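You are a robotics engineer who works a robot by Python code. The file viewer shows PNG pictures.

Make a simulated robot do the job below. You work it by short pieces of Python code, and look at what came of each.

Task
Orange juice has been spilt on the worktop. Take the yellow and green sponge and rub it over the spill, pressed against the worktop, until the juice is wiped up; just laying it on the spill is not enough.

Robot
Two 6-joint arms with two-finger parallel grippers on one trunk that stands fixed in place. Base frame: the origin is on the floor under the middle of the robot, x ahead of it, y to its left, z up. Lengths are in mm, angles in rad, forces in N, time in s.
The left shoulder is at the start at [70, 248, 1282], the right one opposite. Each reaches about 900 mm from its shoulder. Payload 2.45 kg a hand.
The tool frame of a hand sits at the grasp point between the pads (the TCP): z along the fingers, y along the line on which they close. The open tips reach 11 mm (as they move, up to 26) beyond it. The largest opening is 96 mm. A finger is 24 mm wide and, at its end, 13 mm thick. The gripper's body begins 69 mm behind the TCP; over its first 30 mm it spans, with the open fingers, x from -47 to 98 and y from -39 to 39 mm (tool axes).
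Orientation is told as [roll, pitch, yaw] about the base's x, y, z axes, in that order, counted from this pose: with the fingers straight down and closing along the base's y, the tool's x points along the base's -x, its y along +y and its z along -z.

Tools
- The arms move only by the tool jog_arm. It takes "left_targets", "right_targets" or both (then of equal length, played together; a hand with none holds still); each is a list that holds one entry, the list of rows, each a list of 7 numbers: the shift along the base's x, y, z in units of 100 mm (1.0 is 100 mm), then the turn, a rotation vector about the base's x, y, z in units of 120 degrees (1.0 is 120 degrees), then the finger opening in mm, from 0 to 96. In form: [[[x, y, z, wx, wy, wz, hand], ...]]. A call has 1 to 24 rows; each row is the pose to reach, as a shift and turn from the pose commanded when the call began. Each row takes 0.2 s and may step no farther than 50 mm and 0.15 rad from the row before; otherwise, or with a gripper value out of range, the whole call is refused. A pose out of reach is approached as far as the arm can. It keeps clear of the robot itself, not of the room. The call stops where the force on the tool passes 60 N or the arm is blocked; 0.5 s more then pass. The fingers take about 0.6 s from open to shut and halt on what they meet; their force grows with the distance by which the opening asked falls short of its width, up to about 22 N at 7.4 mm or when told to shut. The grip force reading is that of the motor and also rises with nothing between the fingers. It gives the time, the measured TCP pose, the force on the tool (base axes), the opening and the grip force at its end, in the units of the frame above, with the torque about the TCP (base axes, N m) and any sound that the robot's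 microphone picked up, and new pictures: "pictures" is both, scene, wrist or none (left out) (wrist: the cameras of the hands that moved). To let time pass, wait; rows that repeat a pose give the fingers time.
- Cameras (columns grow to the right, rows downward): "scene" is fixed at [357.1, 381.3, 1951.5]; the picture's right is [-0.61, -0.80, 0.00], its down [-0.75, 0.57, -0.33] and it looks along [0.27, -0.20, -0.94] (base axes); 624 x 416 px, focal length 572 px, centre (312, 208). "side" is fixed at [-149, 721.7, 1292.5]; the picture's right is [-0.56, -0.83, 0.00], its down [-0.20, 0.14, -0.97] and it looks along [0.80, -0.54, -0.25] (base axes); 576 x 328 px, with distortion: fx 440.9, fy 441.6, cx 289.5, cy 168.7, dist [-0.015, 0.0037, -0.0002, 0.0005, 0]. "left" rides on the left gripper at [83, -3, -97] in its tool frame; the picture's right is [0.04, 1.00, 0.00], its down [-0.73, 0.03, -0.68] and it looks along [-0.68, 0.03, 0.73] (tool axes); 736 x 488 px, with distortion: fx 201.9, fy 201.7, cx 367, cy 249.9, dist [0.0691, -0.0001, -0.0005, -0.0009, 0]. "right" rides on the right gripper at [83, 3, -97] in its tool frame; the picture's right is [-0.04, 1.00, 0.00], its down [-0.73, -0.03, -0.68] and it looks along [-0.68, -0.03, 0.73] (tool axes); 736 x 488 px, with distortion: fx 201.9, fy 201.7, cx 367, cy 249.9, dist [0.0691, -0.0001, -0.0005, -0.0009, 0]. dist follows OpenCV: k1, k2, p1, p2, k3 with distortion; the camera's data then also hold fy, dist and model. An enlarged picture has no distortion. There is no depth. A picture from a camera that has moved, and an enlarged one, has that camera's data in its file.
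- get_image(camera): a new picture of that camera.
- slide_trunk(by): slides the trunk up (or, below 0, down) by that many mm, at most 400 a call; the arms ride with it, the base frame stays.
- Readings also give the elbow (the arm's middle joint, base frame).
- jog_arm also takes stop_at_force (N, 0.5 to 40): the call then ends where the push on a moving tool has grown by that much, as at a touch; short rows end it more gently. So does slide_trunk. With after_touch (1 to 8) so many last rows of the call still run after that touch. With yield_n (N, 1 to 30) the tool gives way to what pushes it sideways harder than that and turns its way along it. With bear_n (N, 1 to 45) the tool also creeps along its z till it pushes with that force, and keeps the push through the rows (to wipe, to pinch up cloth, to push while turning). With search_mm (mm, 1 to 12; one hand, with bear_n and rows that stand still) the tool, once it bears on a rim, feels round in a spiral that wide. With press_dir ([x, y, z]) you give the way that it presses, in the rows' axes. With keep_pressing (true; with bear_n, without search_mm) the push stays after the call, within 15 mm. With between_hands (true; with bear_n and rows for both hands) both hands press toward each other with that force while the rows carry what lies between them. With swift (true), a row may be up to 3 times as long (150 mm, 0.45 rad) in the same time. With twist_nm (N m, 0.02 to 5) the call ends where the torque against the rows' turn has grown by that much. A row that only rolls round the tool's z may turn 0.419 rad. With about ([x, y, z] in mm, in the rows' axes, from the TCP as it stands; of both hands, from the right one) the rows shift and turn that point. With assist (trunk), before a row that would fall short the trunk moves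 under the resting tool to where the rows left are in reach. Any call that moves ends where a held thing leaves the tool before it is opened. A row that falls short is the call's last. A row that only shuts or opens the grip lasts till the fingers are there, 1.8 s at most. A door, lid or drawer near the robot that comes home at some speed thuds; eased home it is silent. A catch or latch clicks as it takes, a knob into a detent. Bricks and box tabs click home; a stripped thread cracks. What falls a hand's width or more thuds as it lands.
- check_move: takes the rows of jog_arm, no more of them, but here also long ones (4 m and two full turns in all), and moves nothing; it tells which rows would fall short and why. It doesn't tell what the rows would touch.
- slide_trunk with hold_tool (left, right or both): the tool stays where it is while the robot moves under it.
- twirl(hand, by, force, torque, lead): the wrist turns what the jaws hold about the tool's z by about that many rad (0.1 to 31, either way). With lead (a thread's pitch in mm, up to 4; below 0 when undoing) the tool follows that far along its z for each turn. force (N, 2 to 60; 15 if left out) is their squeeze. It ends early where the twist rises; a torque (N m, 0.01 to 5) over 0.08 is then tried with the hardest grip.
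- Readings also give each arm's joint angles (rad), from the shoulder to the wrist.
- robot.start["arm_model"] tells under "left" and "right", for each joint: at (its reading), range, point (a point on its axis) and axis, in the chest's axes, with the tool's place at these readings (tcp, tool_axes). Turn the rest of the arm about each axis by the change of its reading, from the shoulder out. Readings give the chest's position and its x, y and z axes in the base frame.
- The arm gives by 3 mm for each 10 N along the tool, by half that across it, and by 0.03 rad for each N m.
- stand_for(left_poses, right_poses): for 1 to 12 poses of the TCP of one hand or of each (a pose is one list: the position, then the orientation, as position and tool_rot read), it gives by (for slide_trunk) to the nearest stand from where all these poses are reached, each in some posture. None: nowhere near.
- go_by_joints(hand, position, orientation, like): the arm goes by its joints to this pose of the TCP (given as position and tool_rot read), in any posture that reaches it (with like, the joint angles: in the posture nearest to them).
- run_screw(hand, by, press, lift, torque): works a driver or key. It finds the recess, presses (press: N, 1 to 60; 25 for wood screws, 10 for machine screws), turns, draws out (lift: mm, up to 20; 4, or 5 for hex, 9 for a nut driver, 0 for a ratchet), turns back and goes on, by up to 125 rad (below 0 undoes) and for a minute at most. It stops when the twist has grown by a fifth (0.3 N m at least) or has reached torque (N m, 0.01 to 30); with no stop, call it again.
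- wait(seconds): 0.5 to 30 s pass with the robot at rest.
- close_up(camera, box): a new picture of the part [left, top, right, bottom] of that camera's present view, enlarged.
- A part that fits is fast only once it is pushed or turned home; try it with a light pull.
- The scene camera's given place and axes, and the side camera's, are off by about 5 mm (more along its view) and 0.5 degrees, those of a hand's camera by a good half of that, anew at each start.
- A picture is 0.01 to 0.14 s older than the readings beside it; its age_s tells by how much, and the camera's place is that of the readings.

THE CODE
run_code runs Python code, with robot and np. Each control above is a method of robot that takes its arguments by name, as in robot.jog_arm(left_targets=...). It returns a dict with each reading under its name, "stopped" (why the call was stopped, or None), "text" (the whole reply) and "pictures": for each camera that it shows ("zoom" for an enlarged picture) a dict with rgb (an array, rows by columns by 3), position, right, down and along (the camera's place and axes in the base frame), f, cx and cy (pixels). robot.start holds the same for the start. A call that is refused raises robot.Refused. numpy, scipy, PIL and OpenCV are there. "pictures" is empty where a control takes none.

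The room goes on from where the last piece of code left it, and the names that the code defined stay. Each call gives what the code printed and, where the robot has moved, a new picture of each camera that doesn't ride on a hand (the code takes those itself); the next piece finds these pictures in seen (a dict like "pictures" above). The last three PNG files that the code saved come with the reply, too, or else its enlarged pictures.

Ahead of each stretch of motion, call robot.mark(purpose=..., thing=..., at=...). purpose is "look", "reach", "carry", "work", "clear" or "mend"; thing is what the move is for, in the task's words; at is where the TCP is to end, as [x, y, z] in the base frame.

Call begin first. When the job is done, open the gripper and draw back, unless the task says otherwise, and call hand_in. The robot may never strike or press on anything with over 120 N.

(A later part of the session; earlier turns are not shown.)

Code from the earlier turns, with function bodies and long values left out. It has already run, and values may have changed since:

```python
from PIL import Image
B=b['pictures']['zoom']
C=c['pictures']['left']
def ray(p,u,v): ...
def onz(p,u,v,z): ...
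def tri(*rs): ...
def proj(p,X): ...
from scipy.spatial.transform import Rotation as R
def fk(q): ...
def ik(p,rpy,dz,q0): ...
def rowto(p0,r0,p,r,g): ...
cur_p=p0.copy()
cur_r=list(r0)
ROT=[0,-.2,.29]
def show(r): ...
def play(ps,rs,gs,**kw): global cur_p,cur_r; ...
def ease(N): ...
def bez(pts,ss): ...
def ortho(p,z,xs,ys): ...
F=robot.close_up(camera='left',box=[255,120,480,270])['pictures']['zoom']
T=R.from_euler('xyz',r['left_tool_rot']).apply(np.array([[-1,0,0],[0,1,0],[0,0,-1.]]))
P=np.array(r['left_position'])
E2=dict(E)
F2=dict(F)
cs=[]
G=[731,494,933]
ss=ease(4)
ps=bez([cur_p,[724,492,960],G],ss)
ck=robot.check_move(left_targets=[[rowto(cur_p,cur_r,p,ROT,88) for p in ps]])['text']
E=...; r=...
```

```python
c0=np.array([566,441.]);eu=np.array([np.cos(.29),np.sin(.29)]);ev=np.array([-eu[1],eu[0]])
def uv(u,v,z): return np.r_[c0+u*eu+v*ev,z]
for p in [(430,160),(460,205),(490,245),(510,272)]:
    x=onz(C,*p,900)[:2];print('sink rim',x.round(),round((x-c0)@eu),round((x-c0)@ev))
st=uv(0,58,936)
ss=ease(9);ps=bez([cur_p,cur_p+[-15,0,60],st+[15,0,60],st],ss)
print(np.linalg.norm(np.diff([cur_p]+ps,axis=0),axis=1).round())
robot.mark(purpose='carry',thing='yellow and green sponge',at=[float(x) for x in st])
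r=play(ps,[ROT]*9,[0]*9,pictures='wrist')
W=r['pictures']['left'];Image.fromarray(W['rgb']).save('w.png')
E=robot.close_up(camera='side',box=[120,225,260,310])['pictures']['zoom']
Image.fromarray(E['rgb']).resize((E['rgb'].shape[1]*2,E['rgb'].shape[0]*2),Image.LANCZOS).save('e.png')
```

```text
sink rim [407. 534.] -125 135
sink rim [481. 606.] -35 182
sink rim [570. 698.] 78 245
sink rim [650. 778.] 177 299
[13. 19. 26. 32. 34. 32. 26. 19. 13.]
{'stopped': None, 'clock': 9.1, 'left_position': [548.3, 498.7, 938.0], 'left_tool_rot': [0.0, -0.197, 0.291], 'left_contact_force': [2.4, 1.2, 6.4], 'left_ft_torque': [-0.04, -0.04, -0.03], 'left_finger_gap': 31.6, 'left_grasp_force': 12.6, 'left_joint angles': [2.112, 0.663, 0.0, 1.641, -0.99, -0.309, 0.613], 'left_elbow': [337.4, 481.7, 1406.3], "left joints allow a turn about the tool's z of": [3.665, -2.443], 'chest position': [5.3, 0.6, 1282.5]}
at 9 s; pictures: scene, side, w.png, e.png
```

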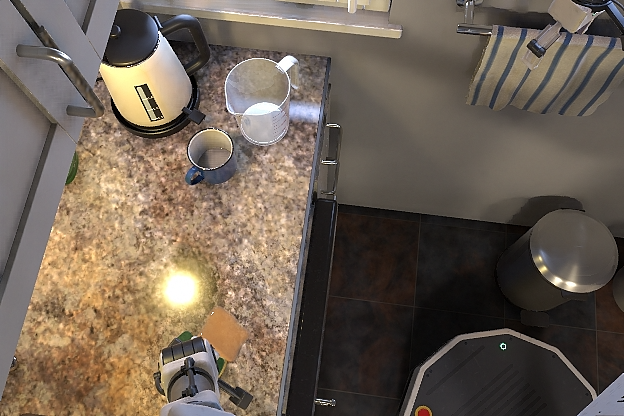

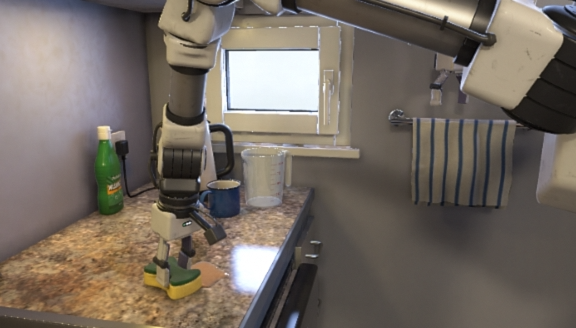

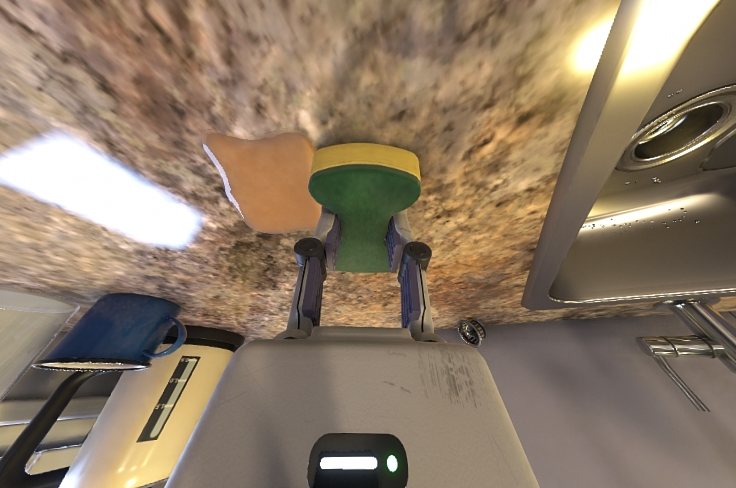

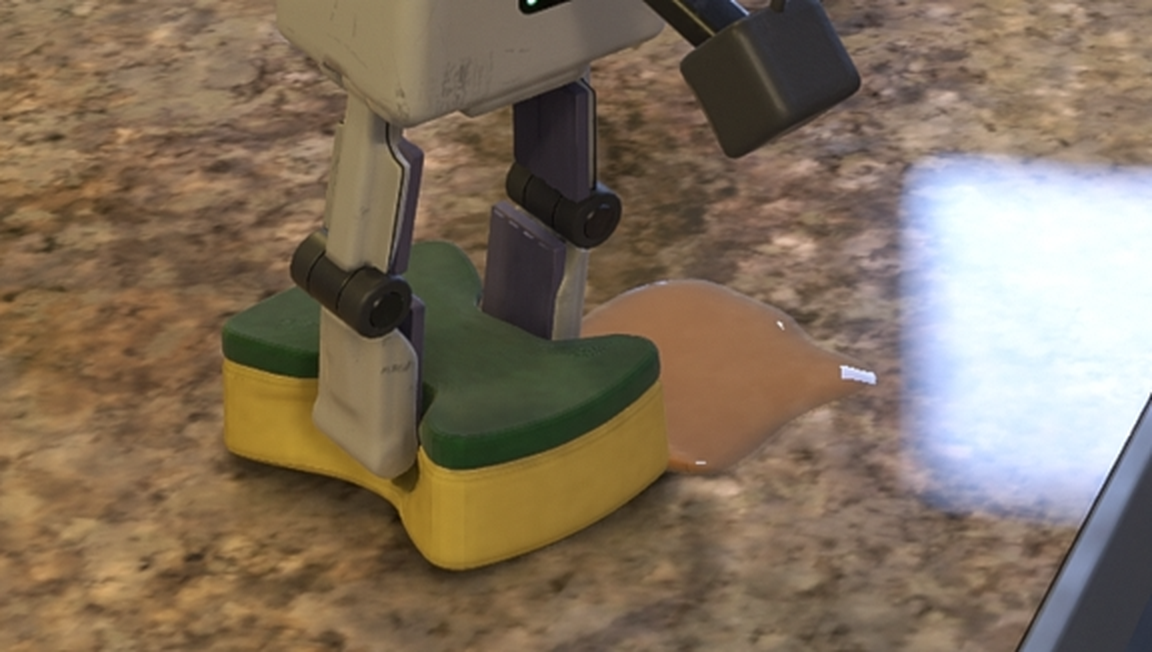

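```python
th=np.arange(1,17)/16*2*np.pi
ps=[uv(-13*np.sin(a),3+55*np.cos(a),936) for a in th]
robot.mark(purpose='work',thing='orange juice spill',at=[float(x) for x in ps[-1]])
r=play(ps,[ROT]*16,[0]*16,pictures='wrist',bear_n=7,press_dir=[0,0,-1])
print(r['text'])
def look():
    global W,E
    W=robot.get_image(camera='left')['pictures']['left'];Image.fromarray(W['rgb']).resize((1472,976),Image.LANCZOS).save('w.png')
    E=robot.close_up(camera='side',box=[120,225,260,310])['pictures']['zoom']
    Image.fromarray(E['rgb']).resize((E['rgb'].shape[1]*2,E['rgb'].shape[0]*2),Image.LANCZOS).save('e.png')
look()
```

```text
{'stopped': None, 'clock': 12.6, 'left_position': [550.9, 496.7, 937.7], 'left_tool_rot': [-0.004, -0.202, 0.296], 'left_contact_force': [3.8, -1.1, 8.3], 'left_ft_torque': [-0.08, -0.07, 0.0], 'left_finger_gap': 23.4, 'left_grasp_force': 20.7, 'left_joint angles': [2.108, 0.663, 0.0, 1.639, -0.981, -0.302, 0.607], 'left_elbow': [343.3, 479.8, 1408.1], "left joints allow a turn about the tool's z of": [3.665, -2.443], 'chest position': [5.2, 0.3, 1282.4]}
clock: 12.6
left_position: [550.9, 496.7, 937.7]
left_tool_rot: [-0.004, -0.202, 0.296]
left_contact_force: [3.8, -1.1, 8.3]
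left_ft_torque: [-0.08, -0.07, 0.0]
left_finger_gap: 23.4
left_grasp_force: 20.7
left_joint angles: [2.108, 0.663, 0.0, 1.639, -0.981, -0.302, 0.607]
left_elbow: [343.3, 479.8, 1408.1]
right_position: [563.8, -248.1, 1187.8]
right_tool_rot: [-0.002, 0.003, -0.001]
right_contact_force: [-0.3, 0.6, -0.5]
right_ft_torque: [0.0, -0.01, -0.02]
right_finger_gap: 96.0
right_grasp_force: 0.1
right_joint angles: [2.557, 0.0, 0.0, 1.7, -0.002, -0.853, 0.0]
right_elbow: [302.6, -246.2, 1578.7]
left joints allow a turn about the tool's z of: [3.665, -2.443]
trunk travel left (down, up): [-767.0, 73.0]
chest position: [5.2, 0.3, 1282.4]
chest axes: [[1.0, -0.0001, -0.0035], [0.0001, 1.0, -0.0004], [0.0035, 0.0004, 1.0]]
at 13 s; pictures: scene, side, w.png, e.png
```

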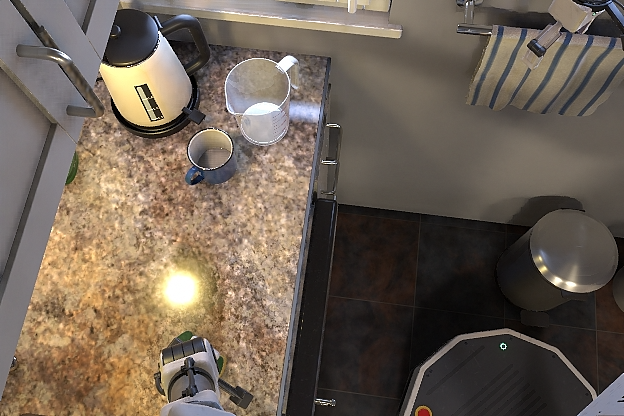

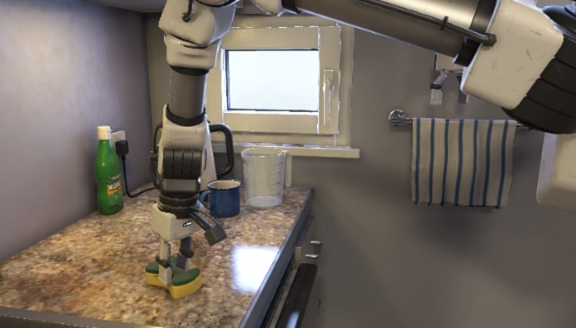

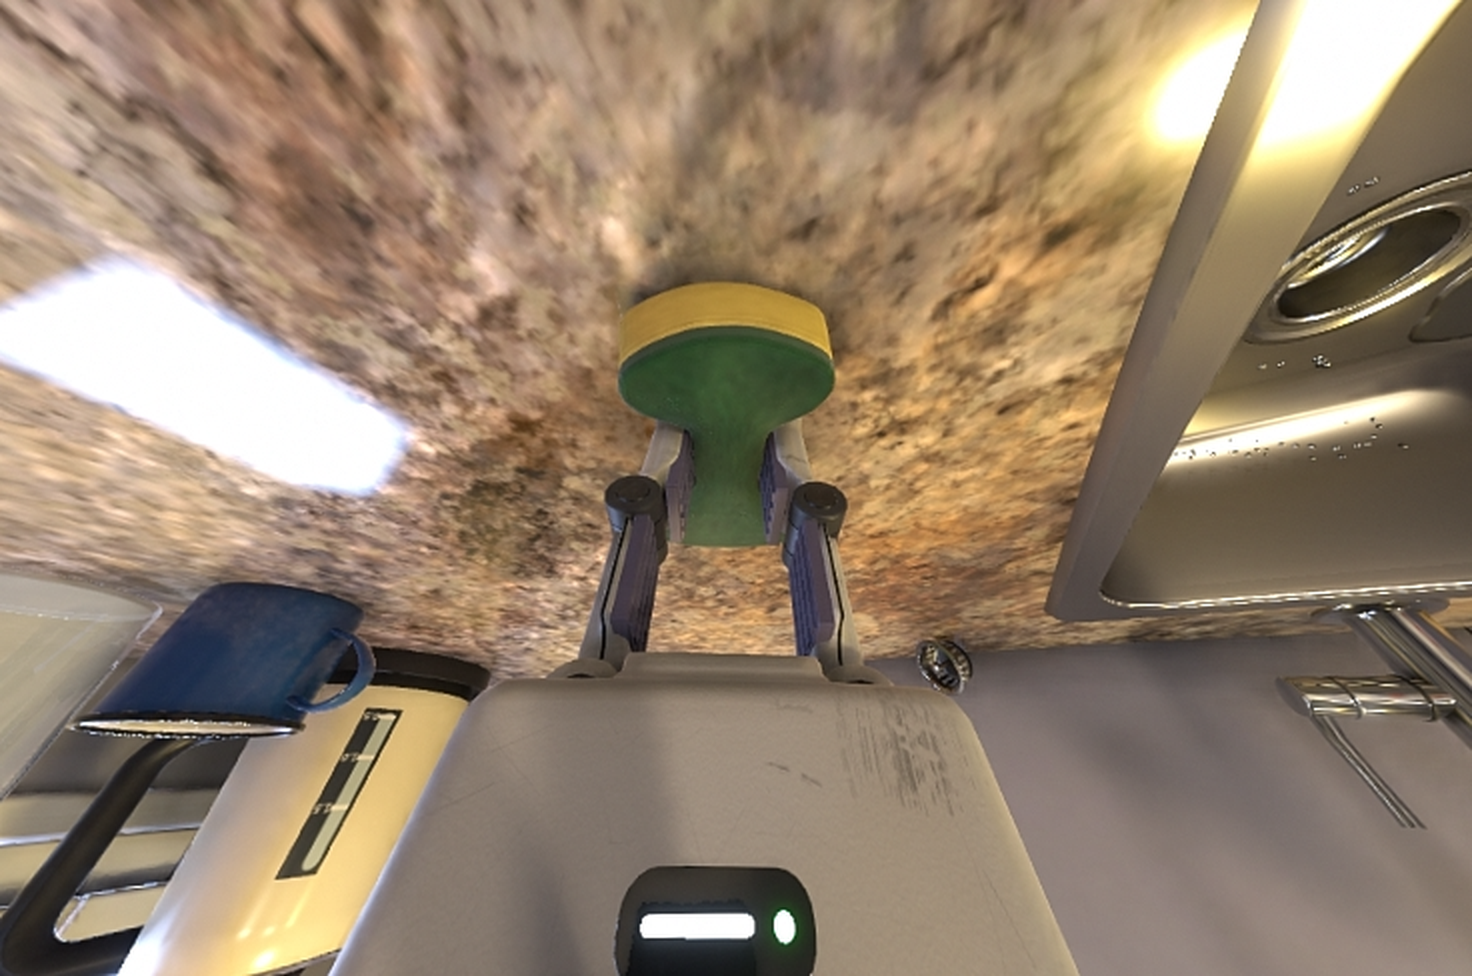

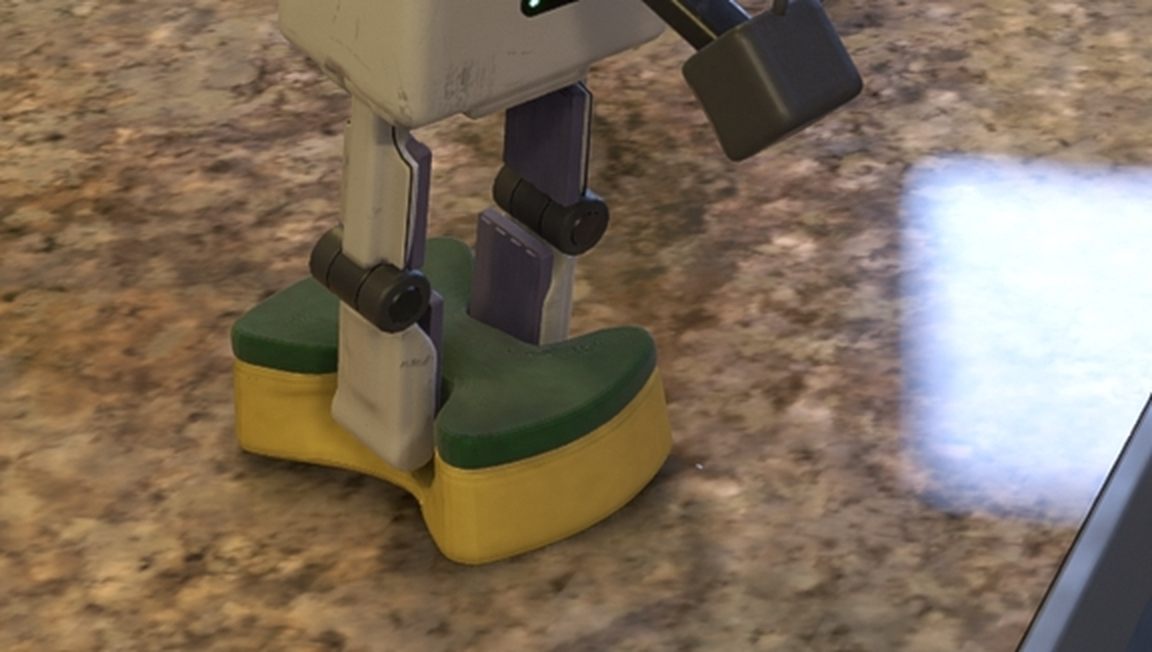

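```python
Z1=robot.close_up(camera='left',box=[185,110,355,245])['pictures']['zoom']
Z2=robot.close_up(camera='side',box=[165,250,245,296])['pictures']['zoom']
Z3=robot.close_up(camera='scene',box=[172,300,276,370])['pictures']['zoom']
for n_,z in zip('xyz',(Z1,Z2,Z3)): Image.fromarray(z['rgb']).resize((z['rgb'].shape[1]*2,z['rgb'].shape[0]*2),Image.LANCZOS).save(n_+'.png')
```

```text
at 13 s; pictures: x.png, y.png, z.png
```

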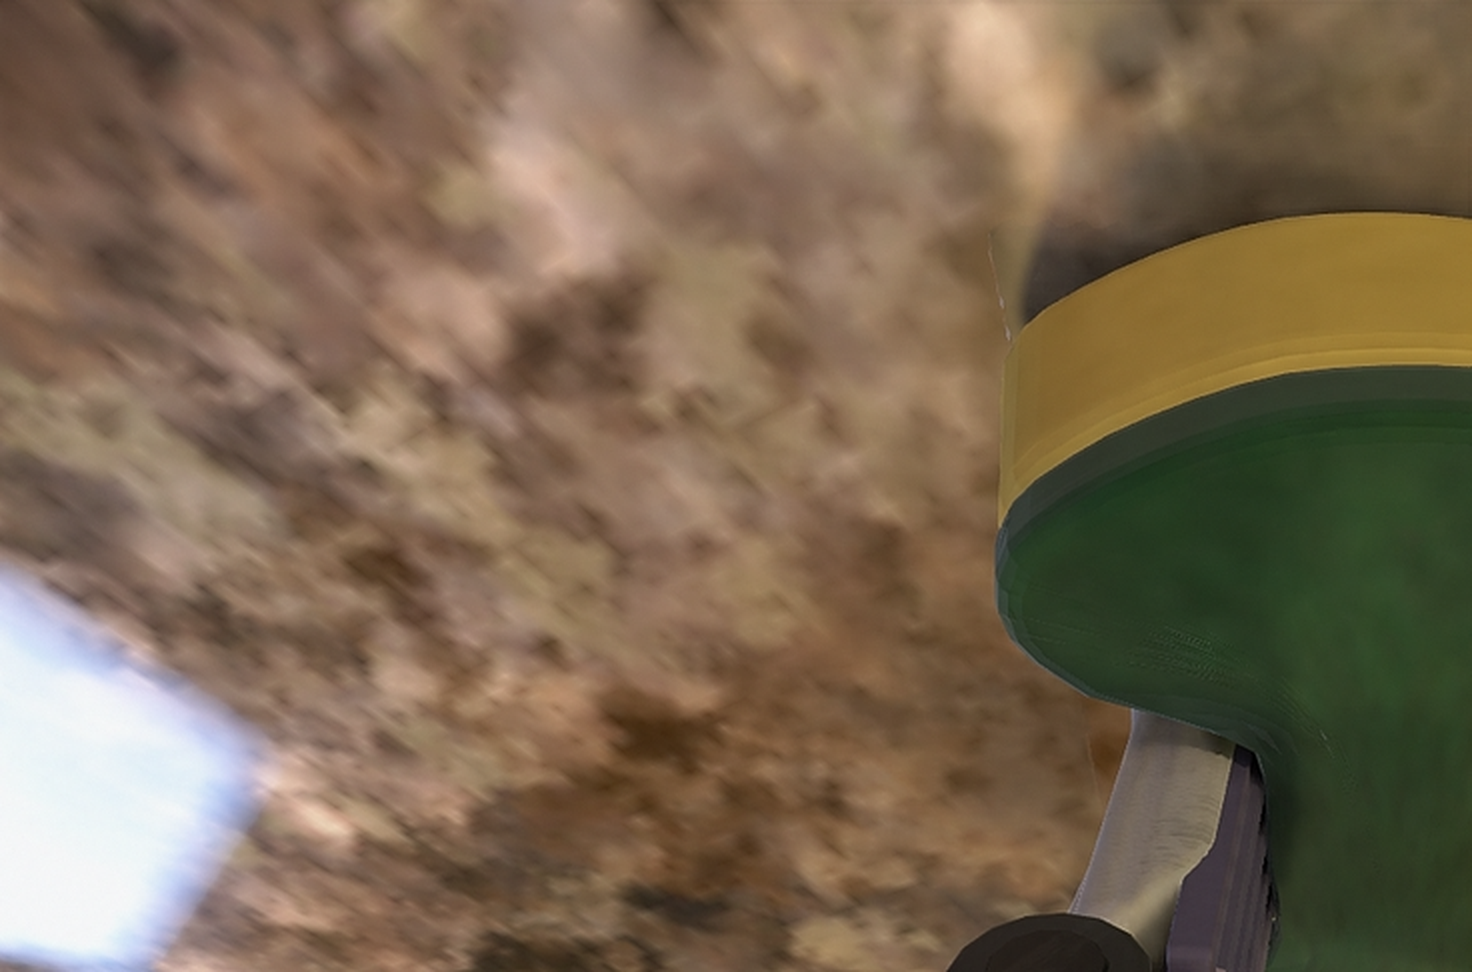

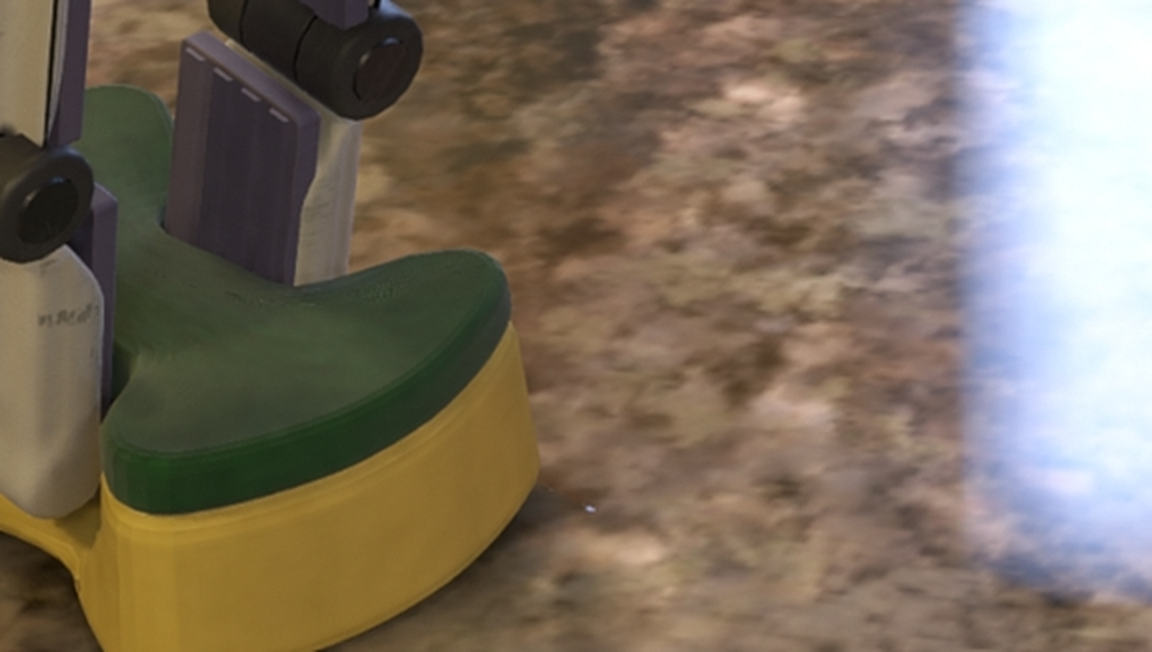

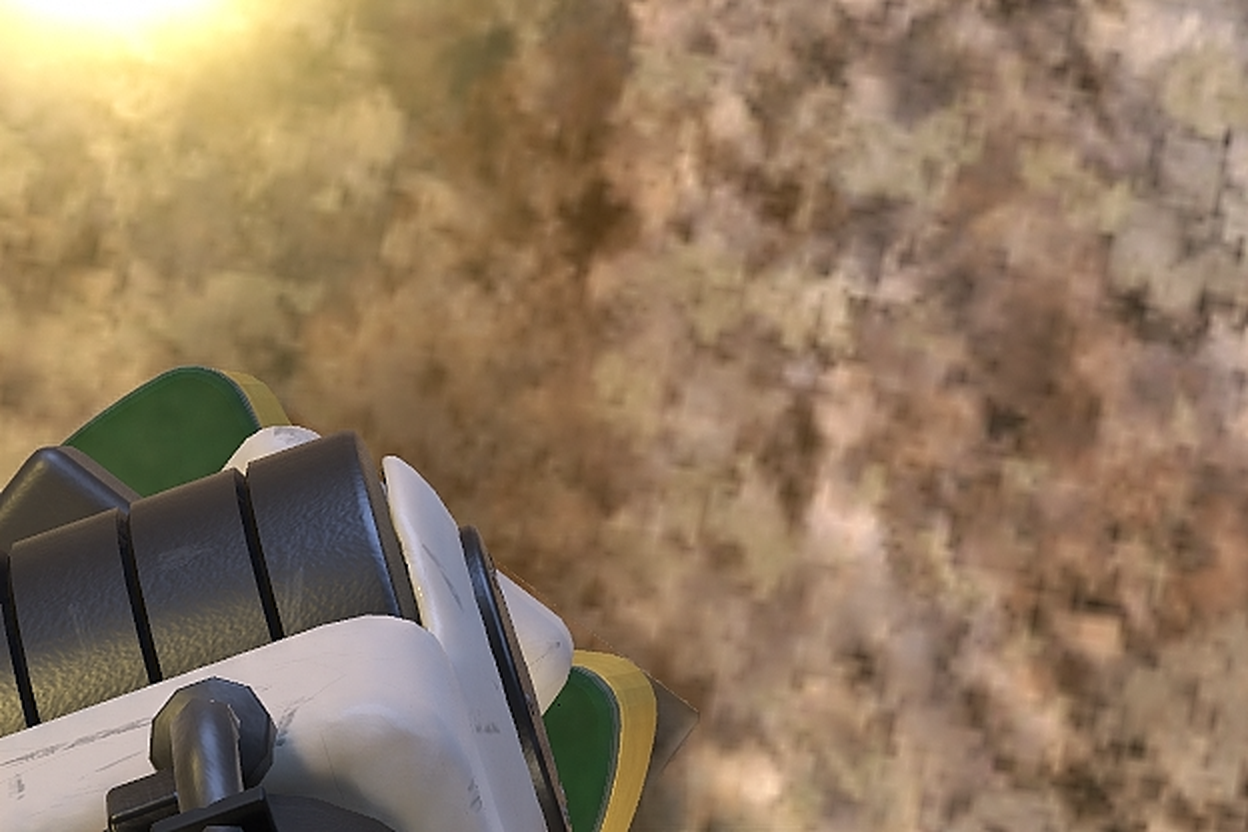

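```python
th=np.arange(1,22)/14*2*np.pi
ps=[uv(-3-14*np.sin(a),(8+50*np.cos(a)) if a<=np.pi else (16+58*np.cos(a)),936) for a in th]
robot.mark(purpose='work',thing='orange juice spill',at=[float(x) for x in ps[-1]])
r=play(ps,[ROT]*21,[0]*21,bear_n=7,press_dir=[0,0,-1])
look()
Z1=robot.close_up(camera='left',box=[385,110,565,245])['pictures']['zoom']
Image.fromarray(Z1['rgb']).resize((1472,976),Image.LANCZOS).save('x.png')
```

```text
{'stopped': None, 'clock': 17.2, 'left_position': [574.3, 401.1, 938.3], 'left_tool_rot': [0.008, -0.196, 0.291], 'left_contact_force': [-2.1, 2.2, 6.4], 'left_ft_torque': [0.09, 0.06, 0.03], 'left_finger_gap': 23.4, 'left_grasp_force': 20.1, 'left_joint angles': [2.07, 0.387, 0.0, 1.7, -0.916, -0.22, 0.813], 'left_elbow': [389.0, 388.2, 1423.5], "left joints allow a turn about the tool's z of": [3.84, -2.269], 'chest position': [4.8, 0.1, 1282.4]}
at 17 s; pictures: scene, side, w.png, e.png, x.png
```

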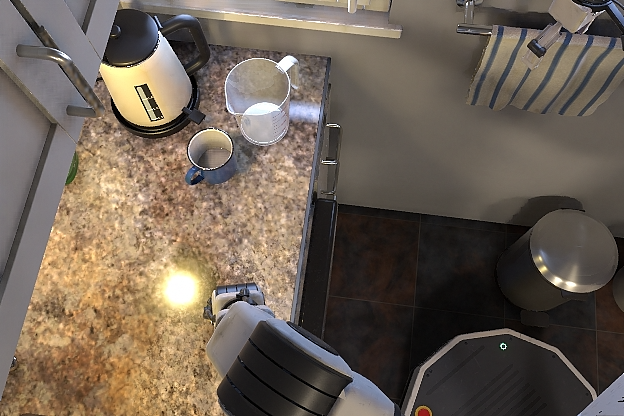

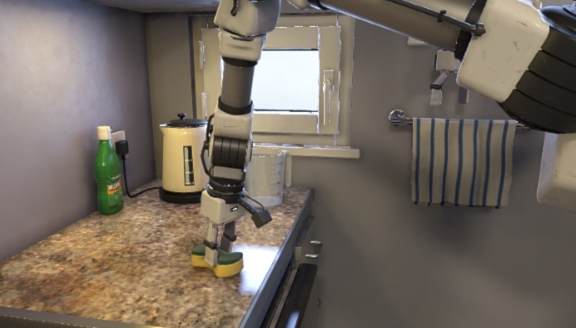

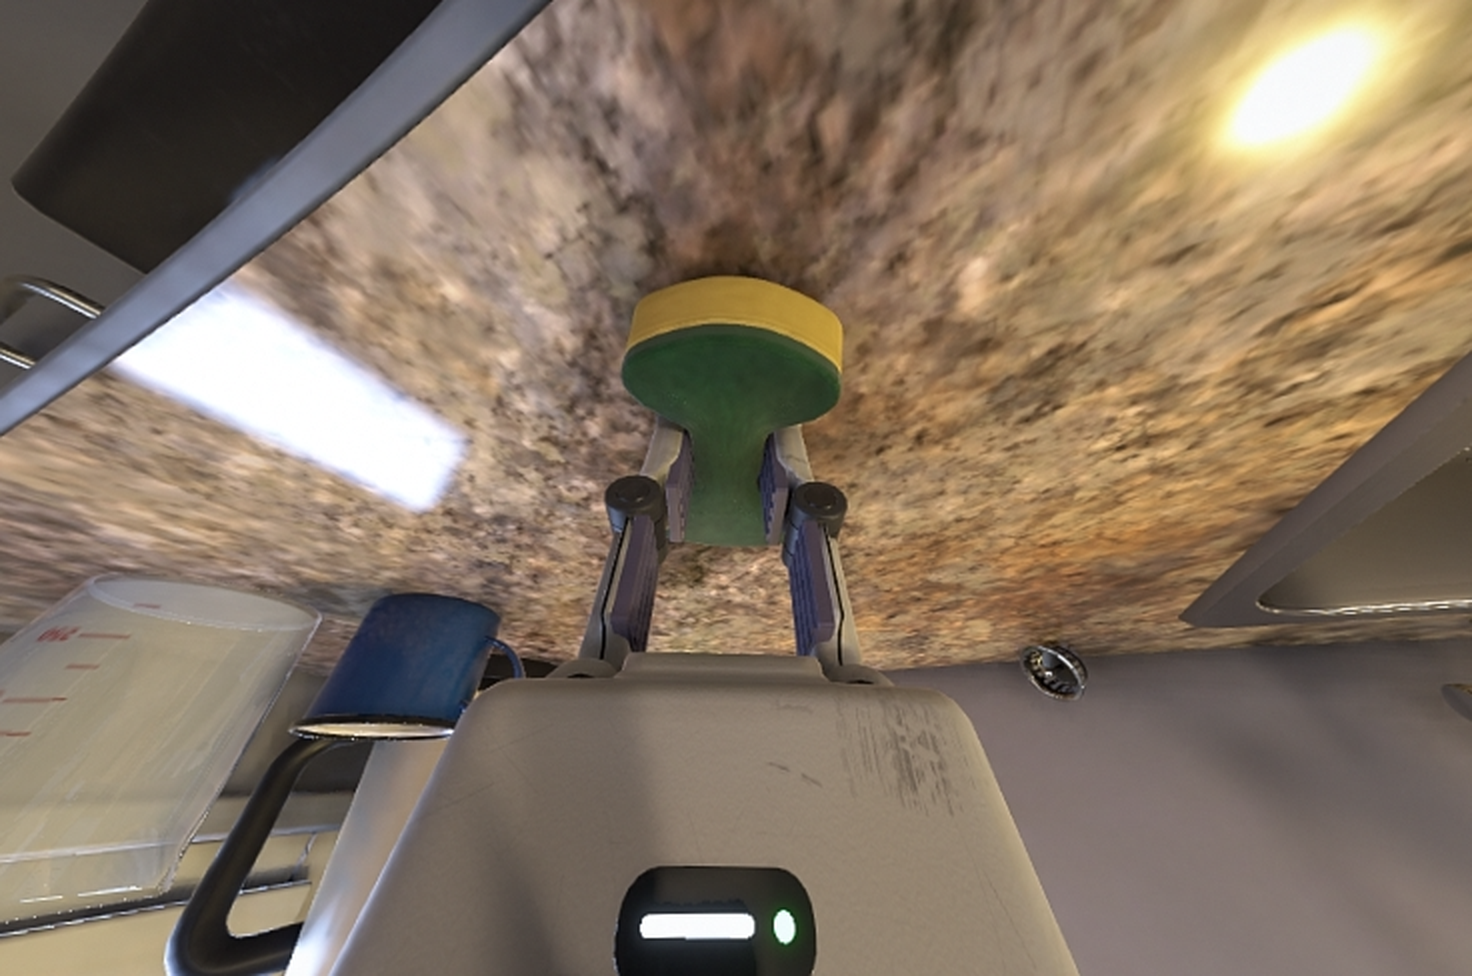

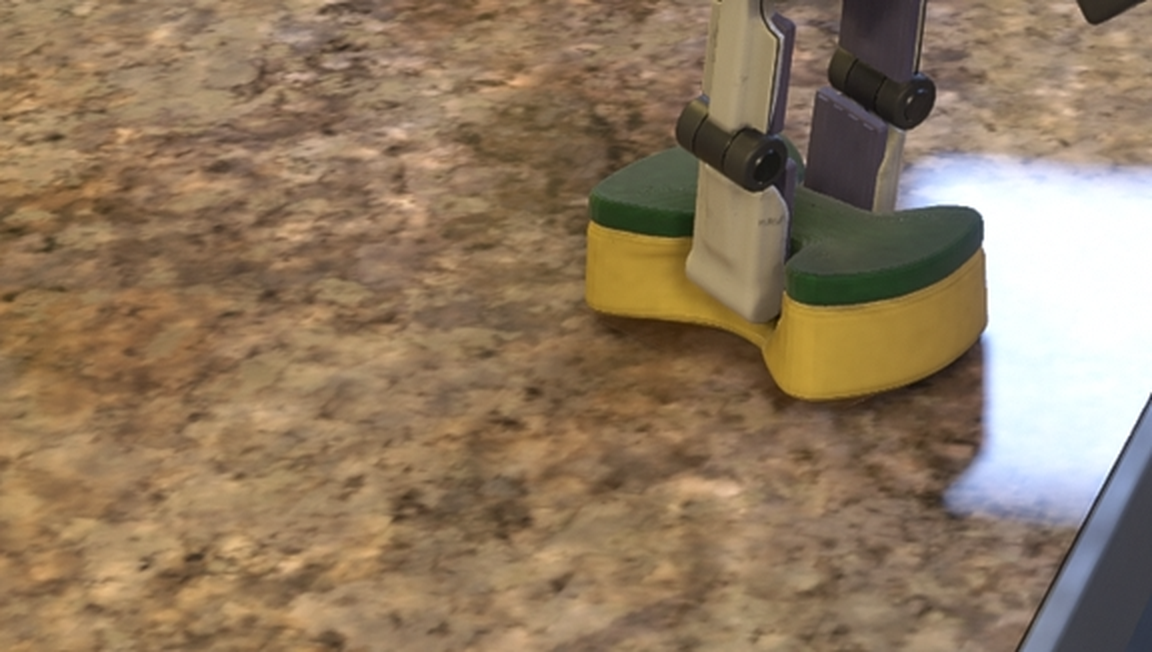

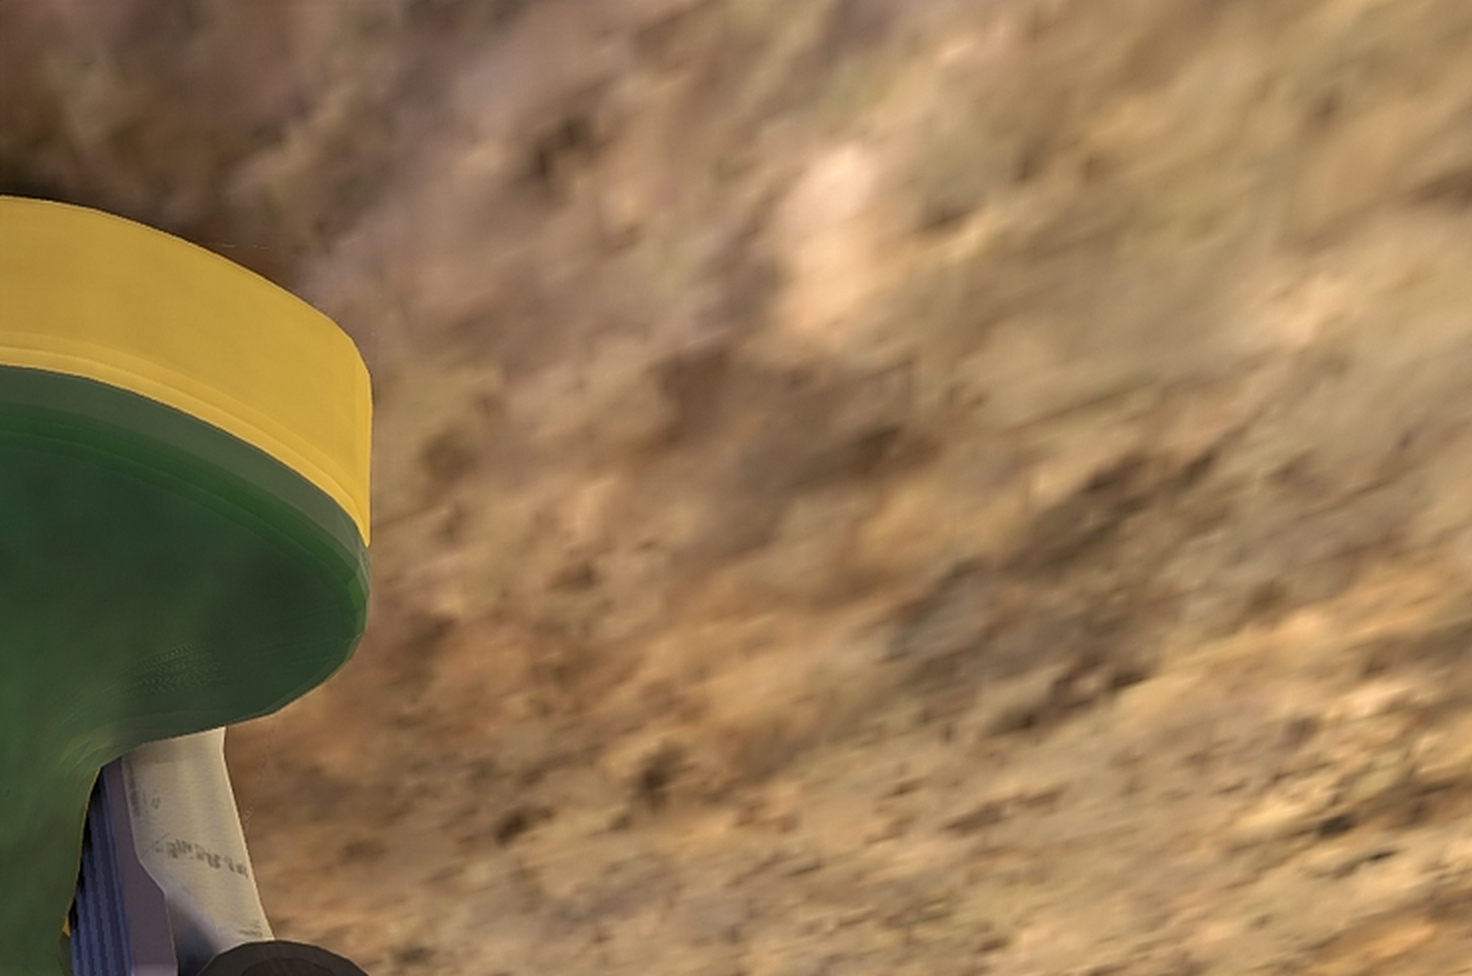

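```python
cur_p=np.array([cur_p[0],cur_p[1],936.])
mid=np.array([628,432,982.])
ss=ease(4);ps=bez([cur_p,cur_p+[6,3,42],mid],ss)
robot.mark(purpose='carry',thing='yellow and green sponge',at=[731,494,938])
r=play(ps,[ROT]*4,[0]*4)
look()
Z1=robot.close_up(camera='left',box=[270,20,490,166])['pictures']['zoom']
Image.fromarray(Z1['rgb']).resize((1472,976),Image.LANCZOS).save('x.png')
print([ (2*proj(Z1,[x,y,900])).round() for x,y in [(615,416),(586,405),(537,399),(516,445),(534,482),(577,481)]])
```

```text
{'stopped': None, 'clock': 18.6, 'left_position': [628.2, 431.9, 981.8], 'left_tool_rot': [0.0, -0.197, 0.291], 'left_contact_force': [1.0, 0.1, -0.4], 'left_ft_torque': [0.03, -0.03, -0.01], 'left_finger_gap': 22.3, 'left_grasp_force': 18.4, 'left_joint angles': [2.093, 0.403, 0.0, 1.487, -0.475, -0.407, 0.339], 'left_elbow': [386.7, 395.7, 1427.1], "left joints allow a turn about the tool's z of": [3.316, -2.618], 'chest position': [5.7, 0.6, 1282.0]}
[array([574., 809.]), array([550., 498.]), array([ 655., -302.]), array([1399., -421.]), array([1595.,  165.]), array([1252.,  674.])]
at 19 s; pictures: scene, side, w.png, e.png, x.png
```

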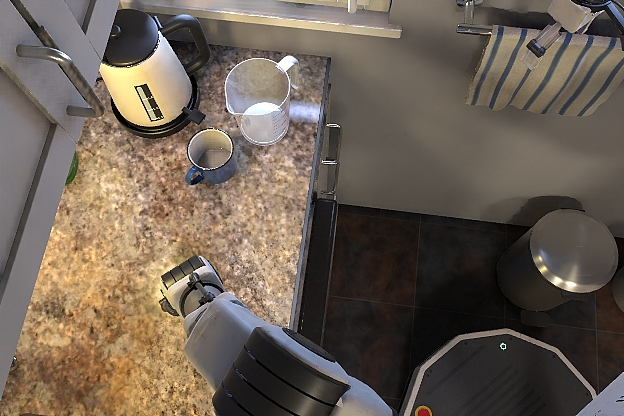

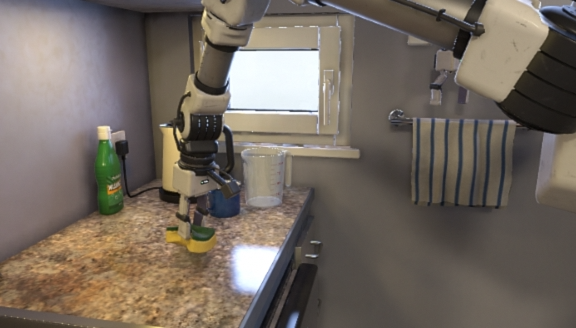

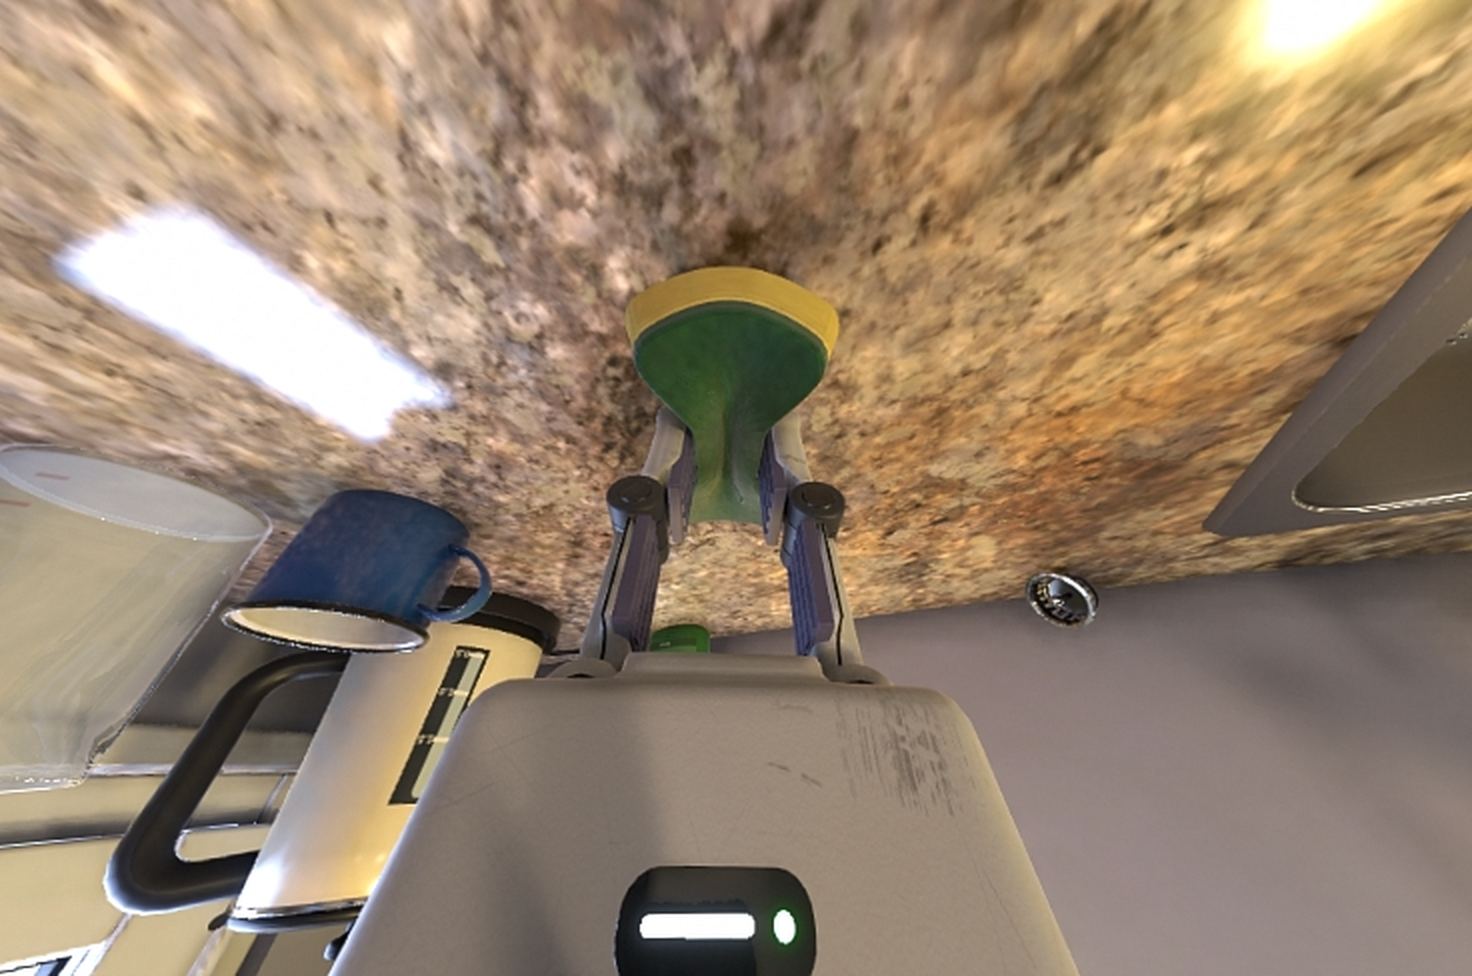

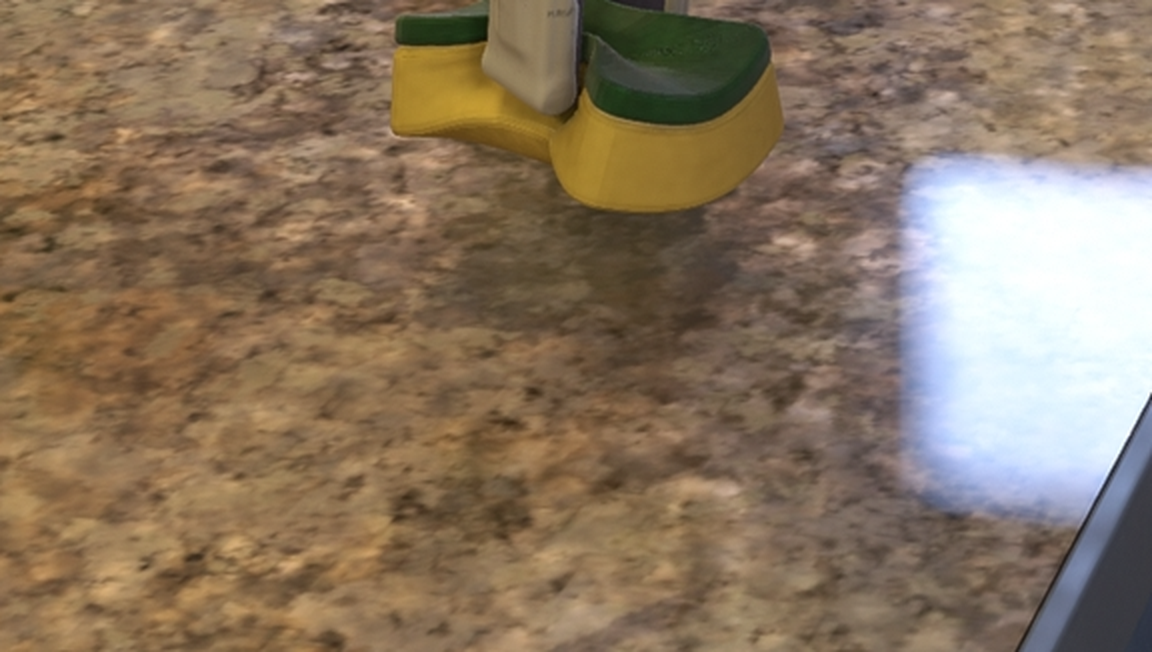

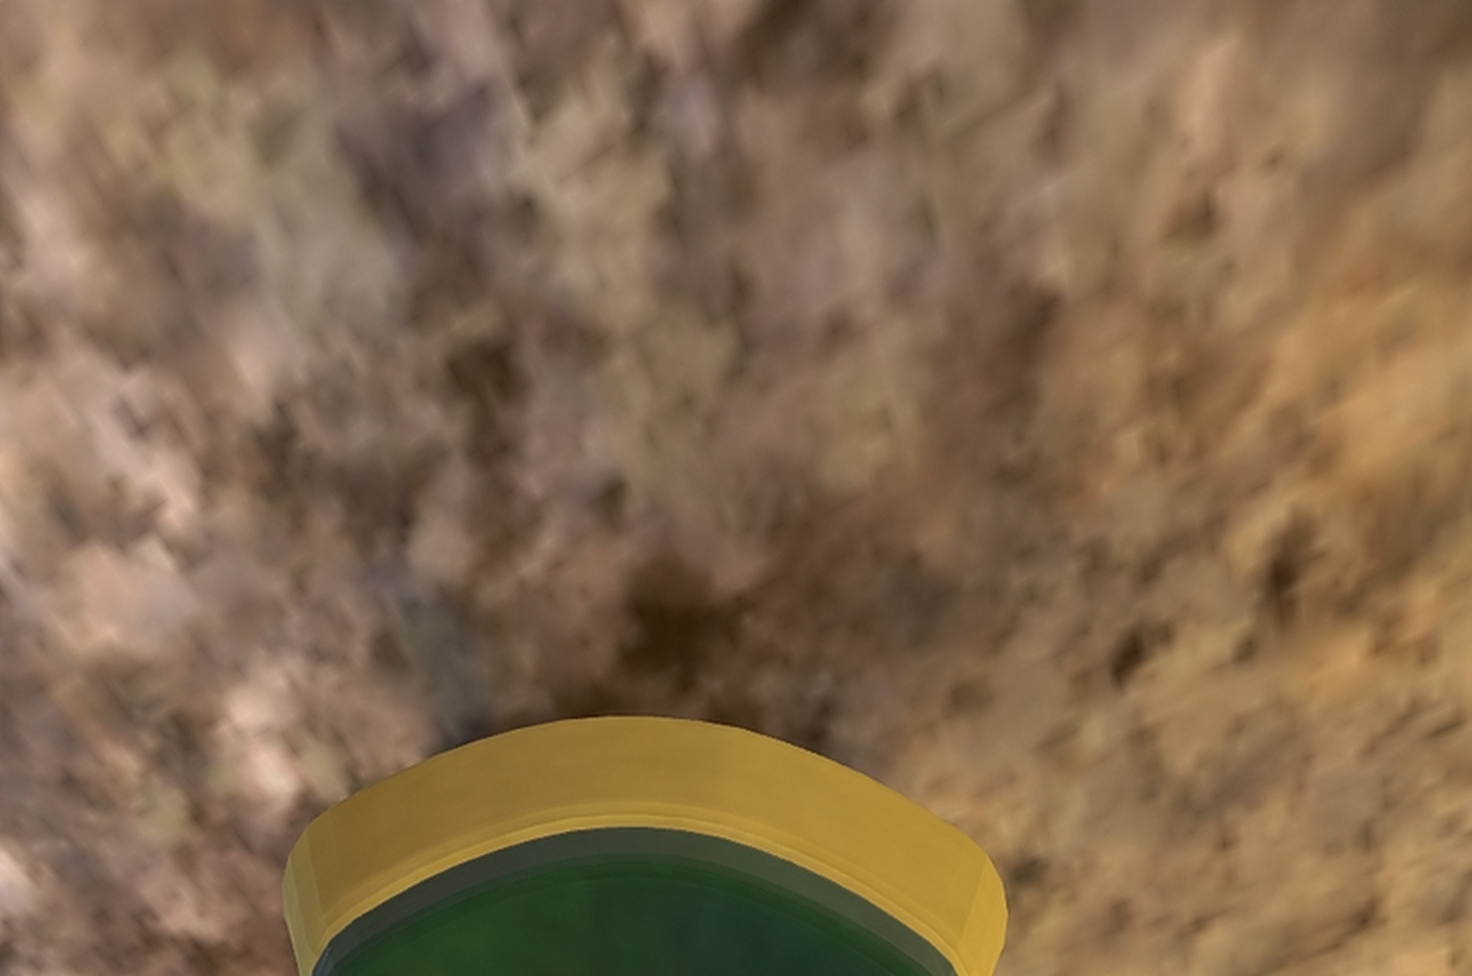

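```python
G2=np.array([731,494,938.])
ss=ease(7);ps=bez([cur_p,[715,486,990],G2],ss)
robot.mark(purpose='carry',thing='yellow and green sponge',at=[731,494,938])
r=play(ps,[ROT]*7,[0]*7)
if r['stopped'] is None:
    end=np.array([650,470,1050.])
    robot.mark(purpose='clear',thing='yellow and green sponge',at=[650,470,1050])
    ps=[G2]+bez([G2,[720,491,1020],end],ease(6))
    r=play(ps,[ROT]*7,[90]*7)
E=robot.close_up(camera='side',box=[100,210,260,310])['pictures']['zoom']
Z=robot.close_up(camera='scene',box=[90,230,280,380])['pictures']['zoom']
Image.fromarray(np.vstack([B['rgb'],E['rgb']])).resize((1152,1304),Image.LANCZOS).save('e.png');Image.fromarray(Z['rgb']).save('z.png')
Image.fromarray(robot.get_image(camera='left')['pictures']['left']['rgb']).save('w.png')
```

```text
{'stopped': None, 'clock': 20.4, 'left_position': [730.1, 492.9, 945.4], 'left_tool_rot': [-0.004, -0.201, 0.289], 'left_contact_force': [-5.9, -0.9, 17.9], 'left_ft_torque': [-0.12, 0.13, -0.02], 'left_finger_gap': 7.5, 'left_grasp_force': 17.4, 'left_joint angles': [1.649, 0.368, 0.0, 0.6, -0.01, -0.845, -0.075], 'left_elbow': [423.2, 384.9, 1278.1], "left joints allow a turn about the tool's z of": [2.793, -2.967], 'chest position': [1.9, -0.4, 1283.4]}
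{'stopped': None, 'clock': 24.2, 'left_position': [649.4, 468.7, 1048.0], 'left_tool_rot': [0.0, -0.2, 0.289], 'left_contact_force': [0.2, -0.5, 0.1], 'left_ft_torque': [0.0, -0.01, 0.02], 'left_finger_gap': 90.0, 'left_grasp_force': 0.0, 'left_joint angles': [2.178, 0.457, 0.0, 1.358, -0.415, -0.6, 0.204], 'left_elbow': [364.8, 413.1, 1447.9], "left joints allow a turn about the tool's z of": [3.142, -2.793], 'chest position': [6.6, 3.1, 1282.0]}
at 24 s; pictures: scene, side, e.png, z.png, w.png
```

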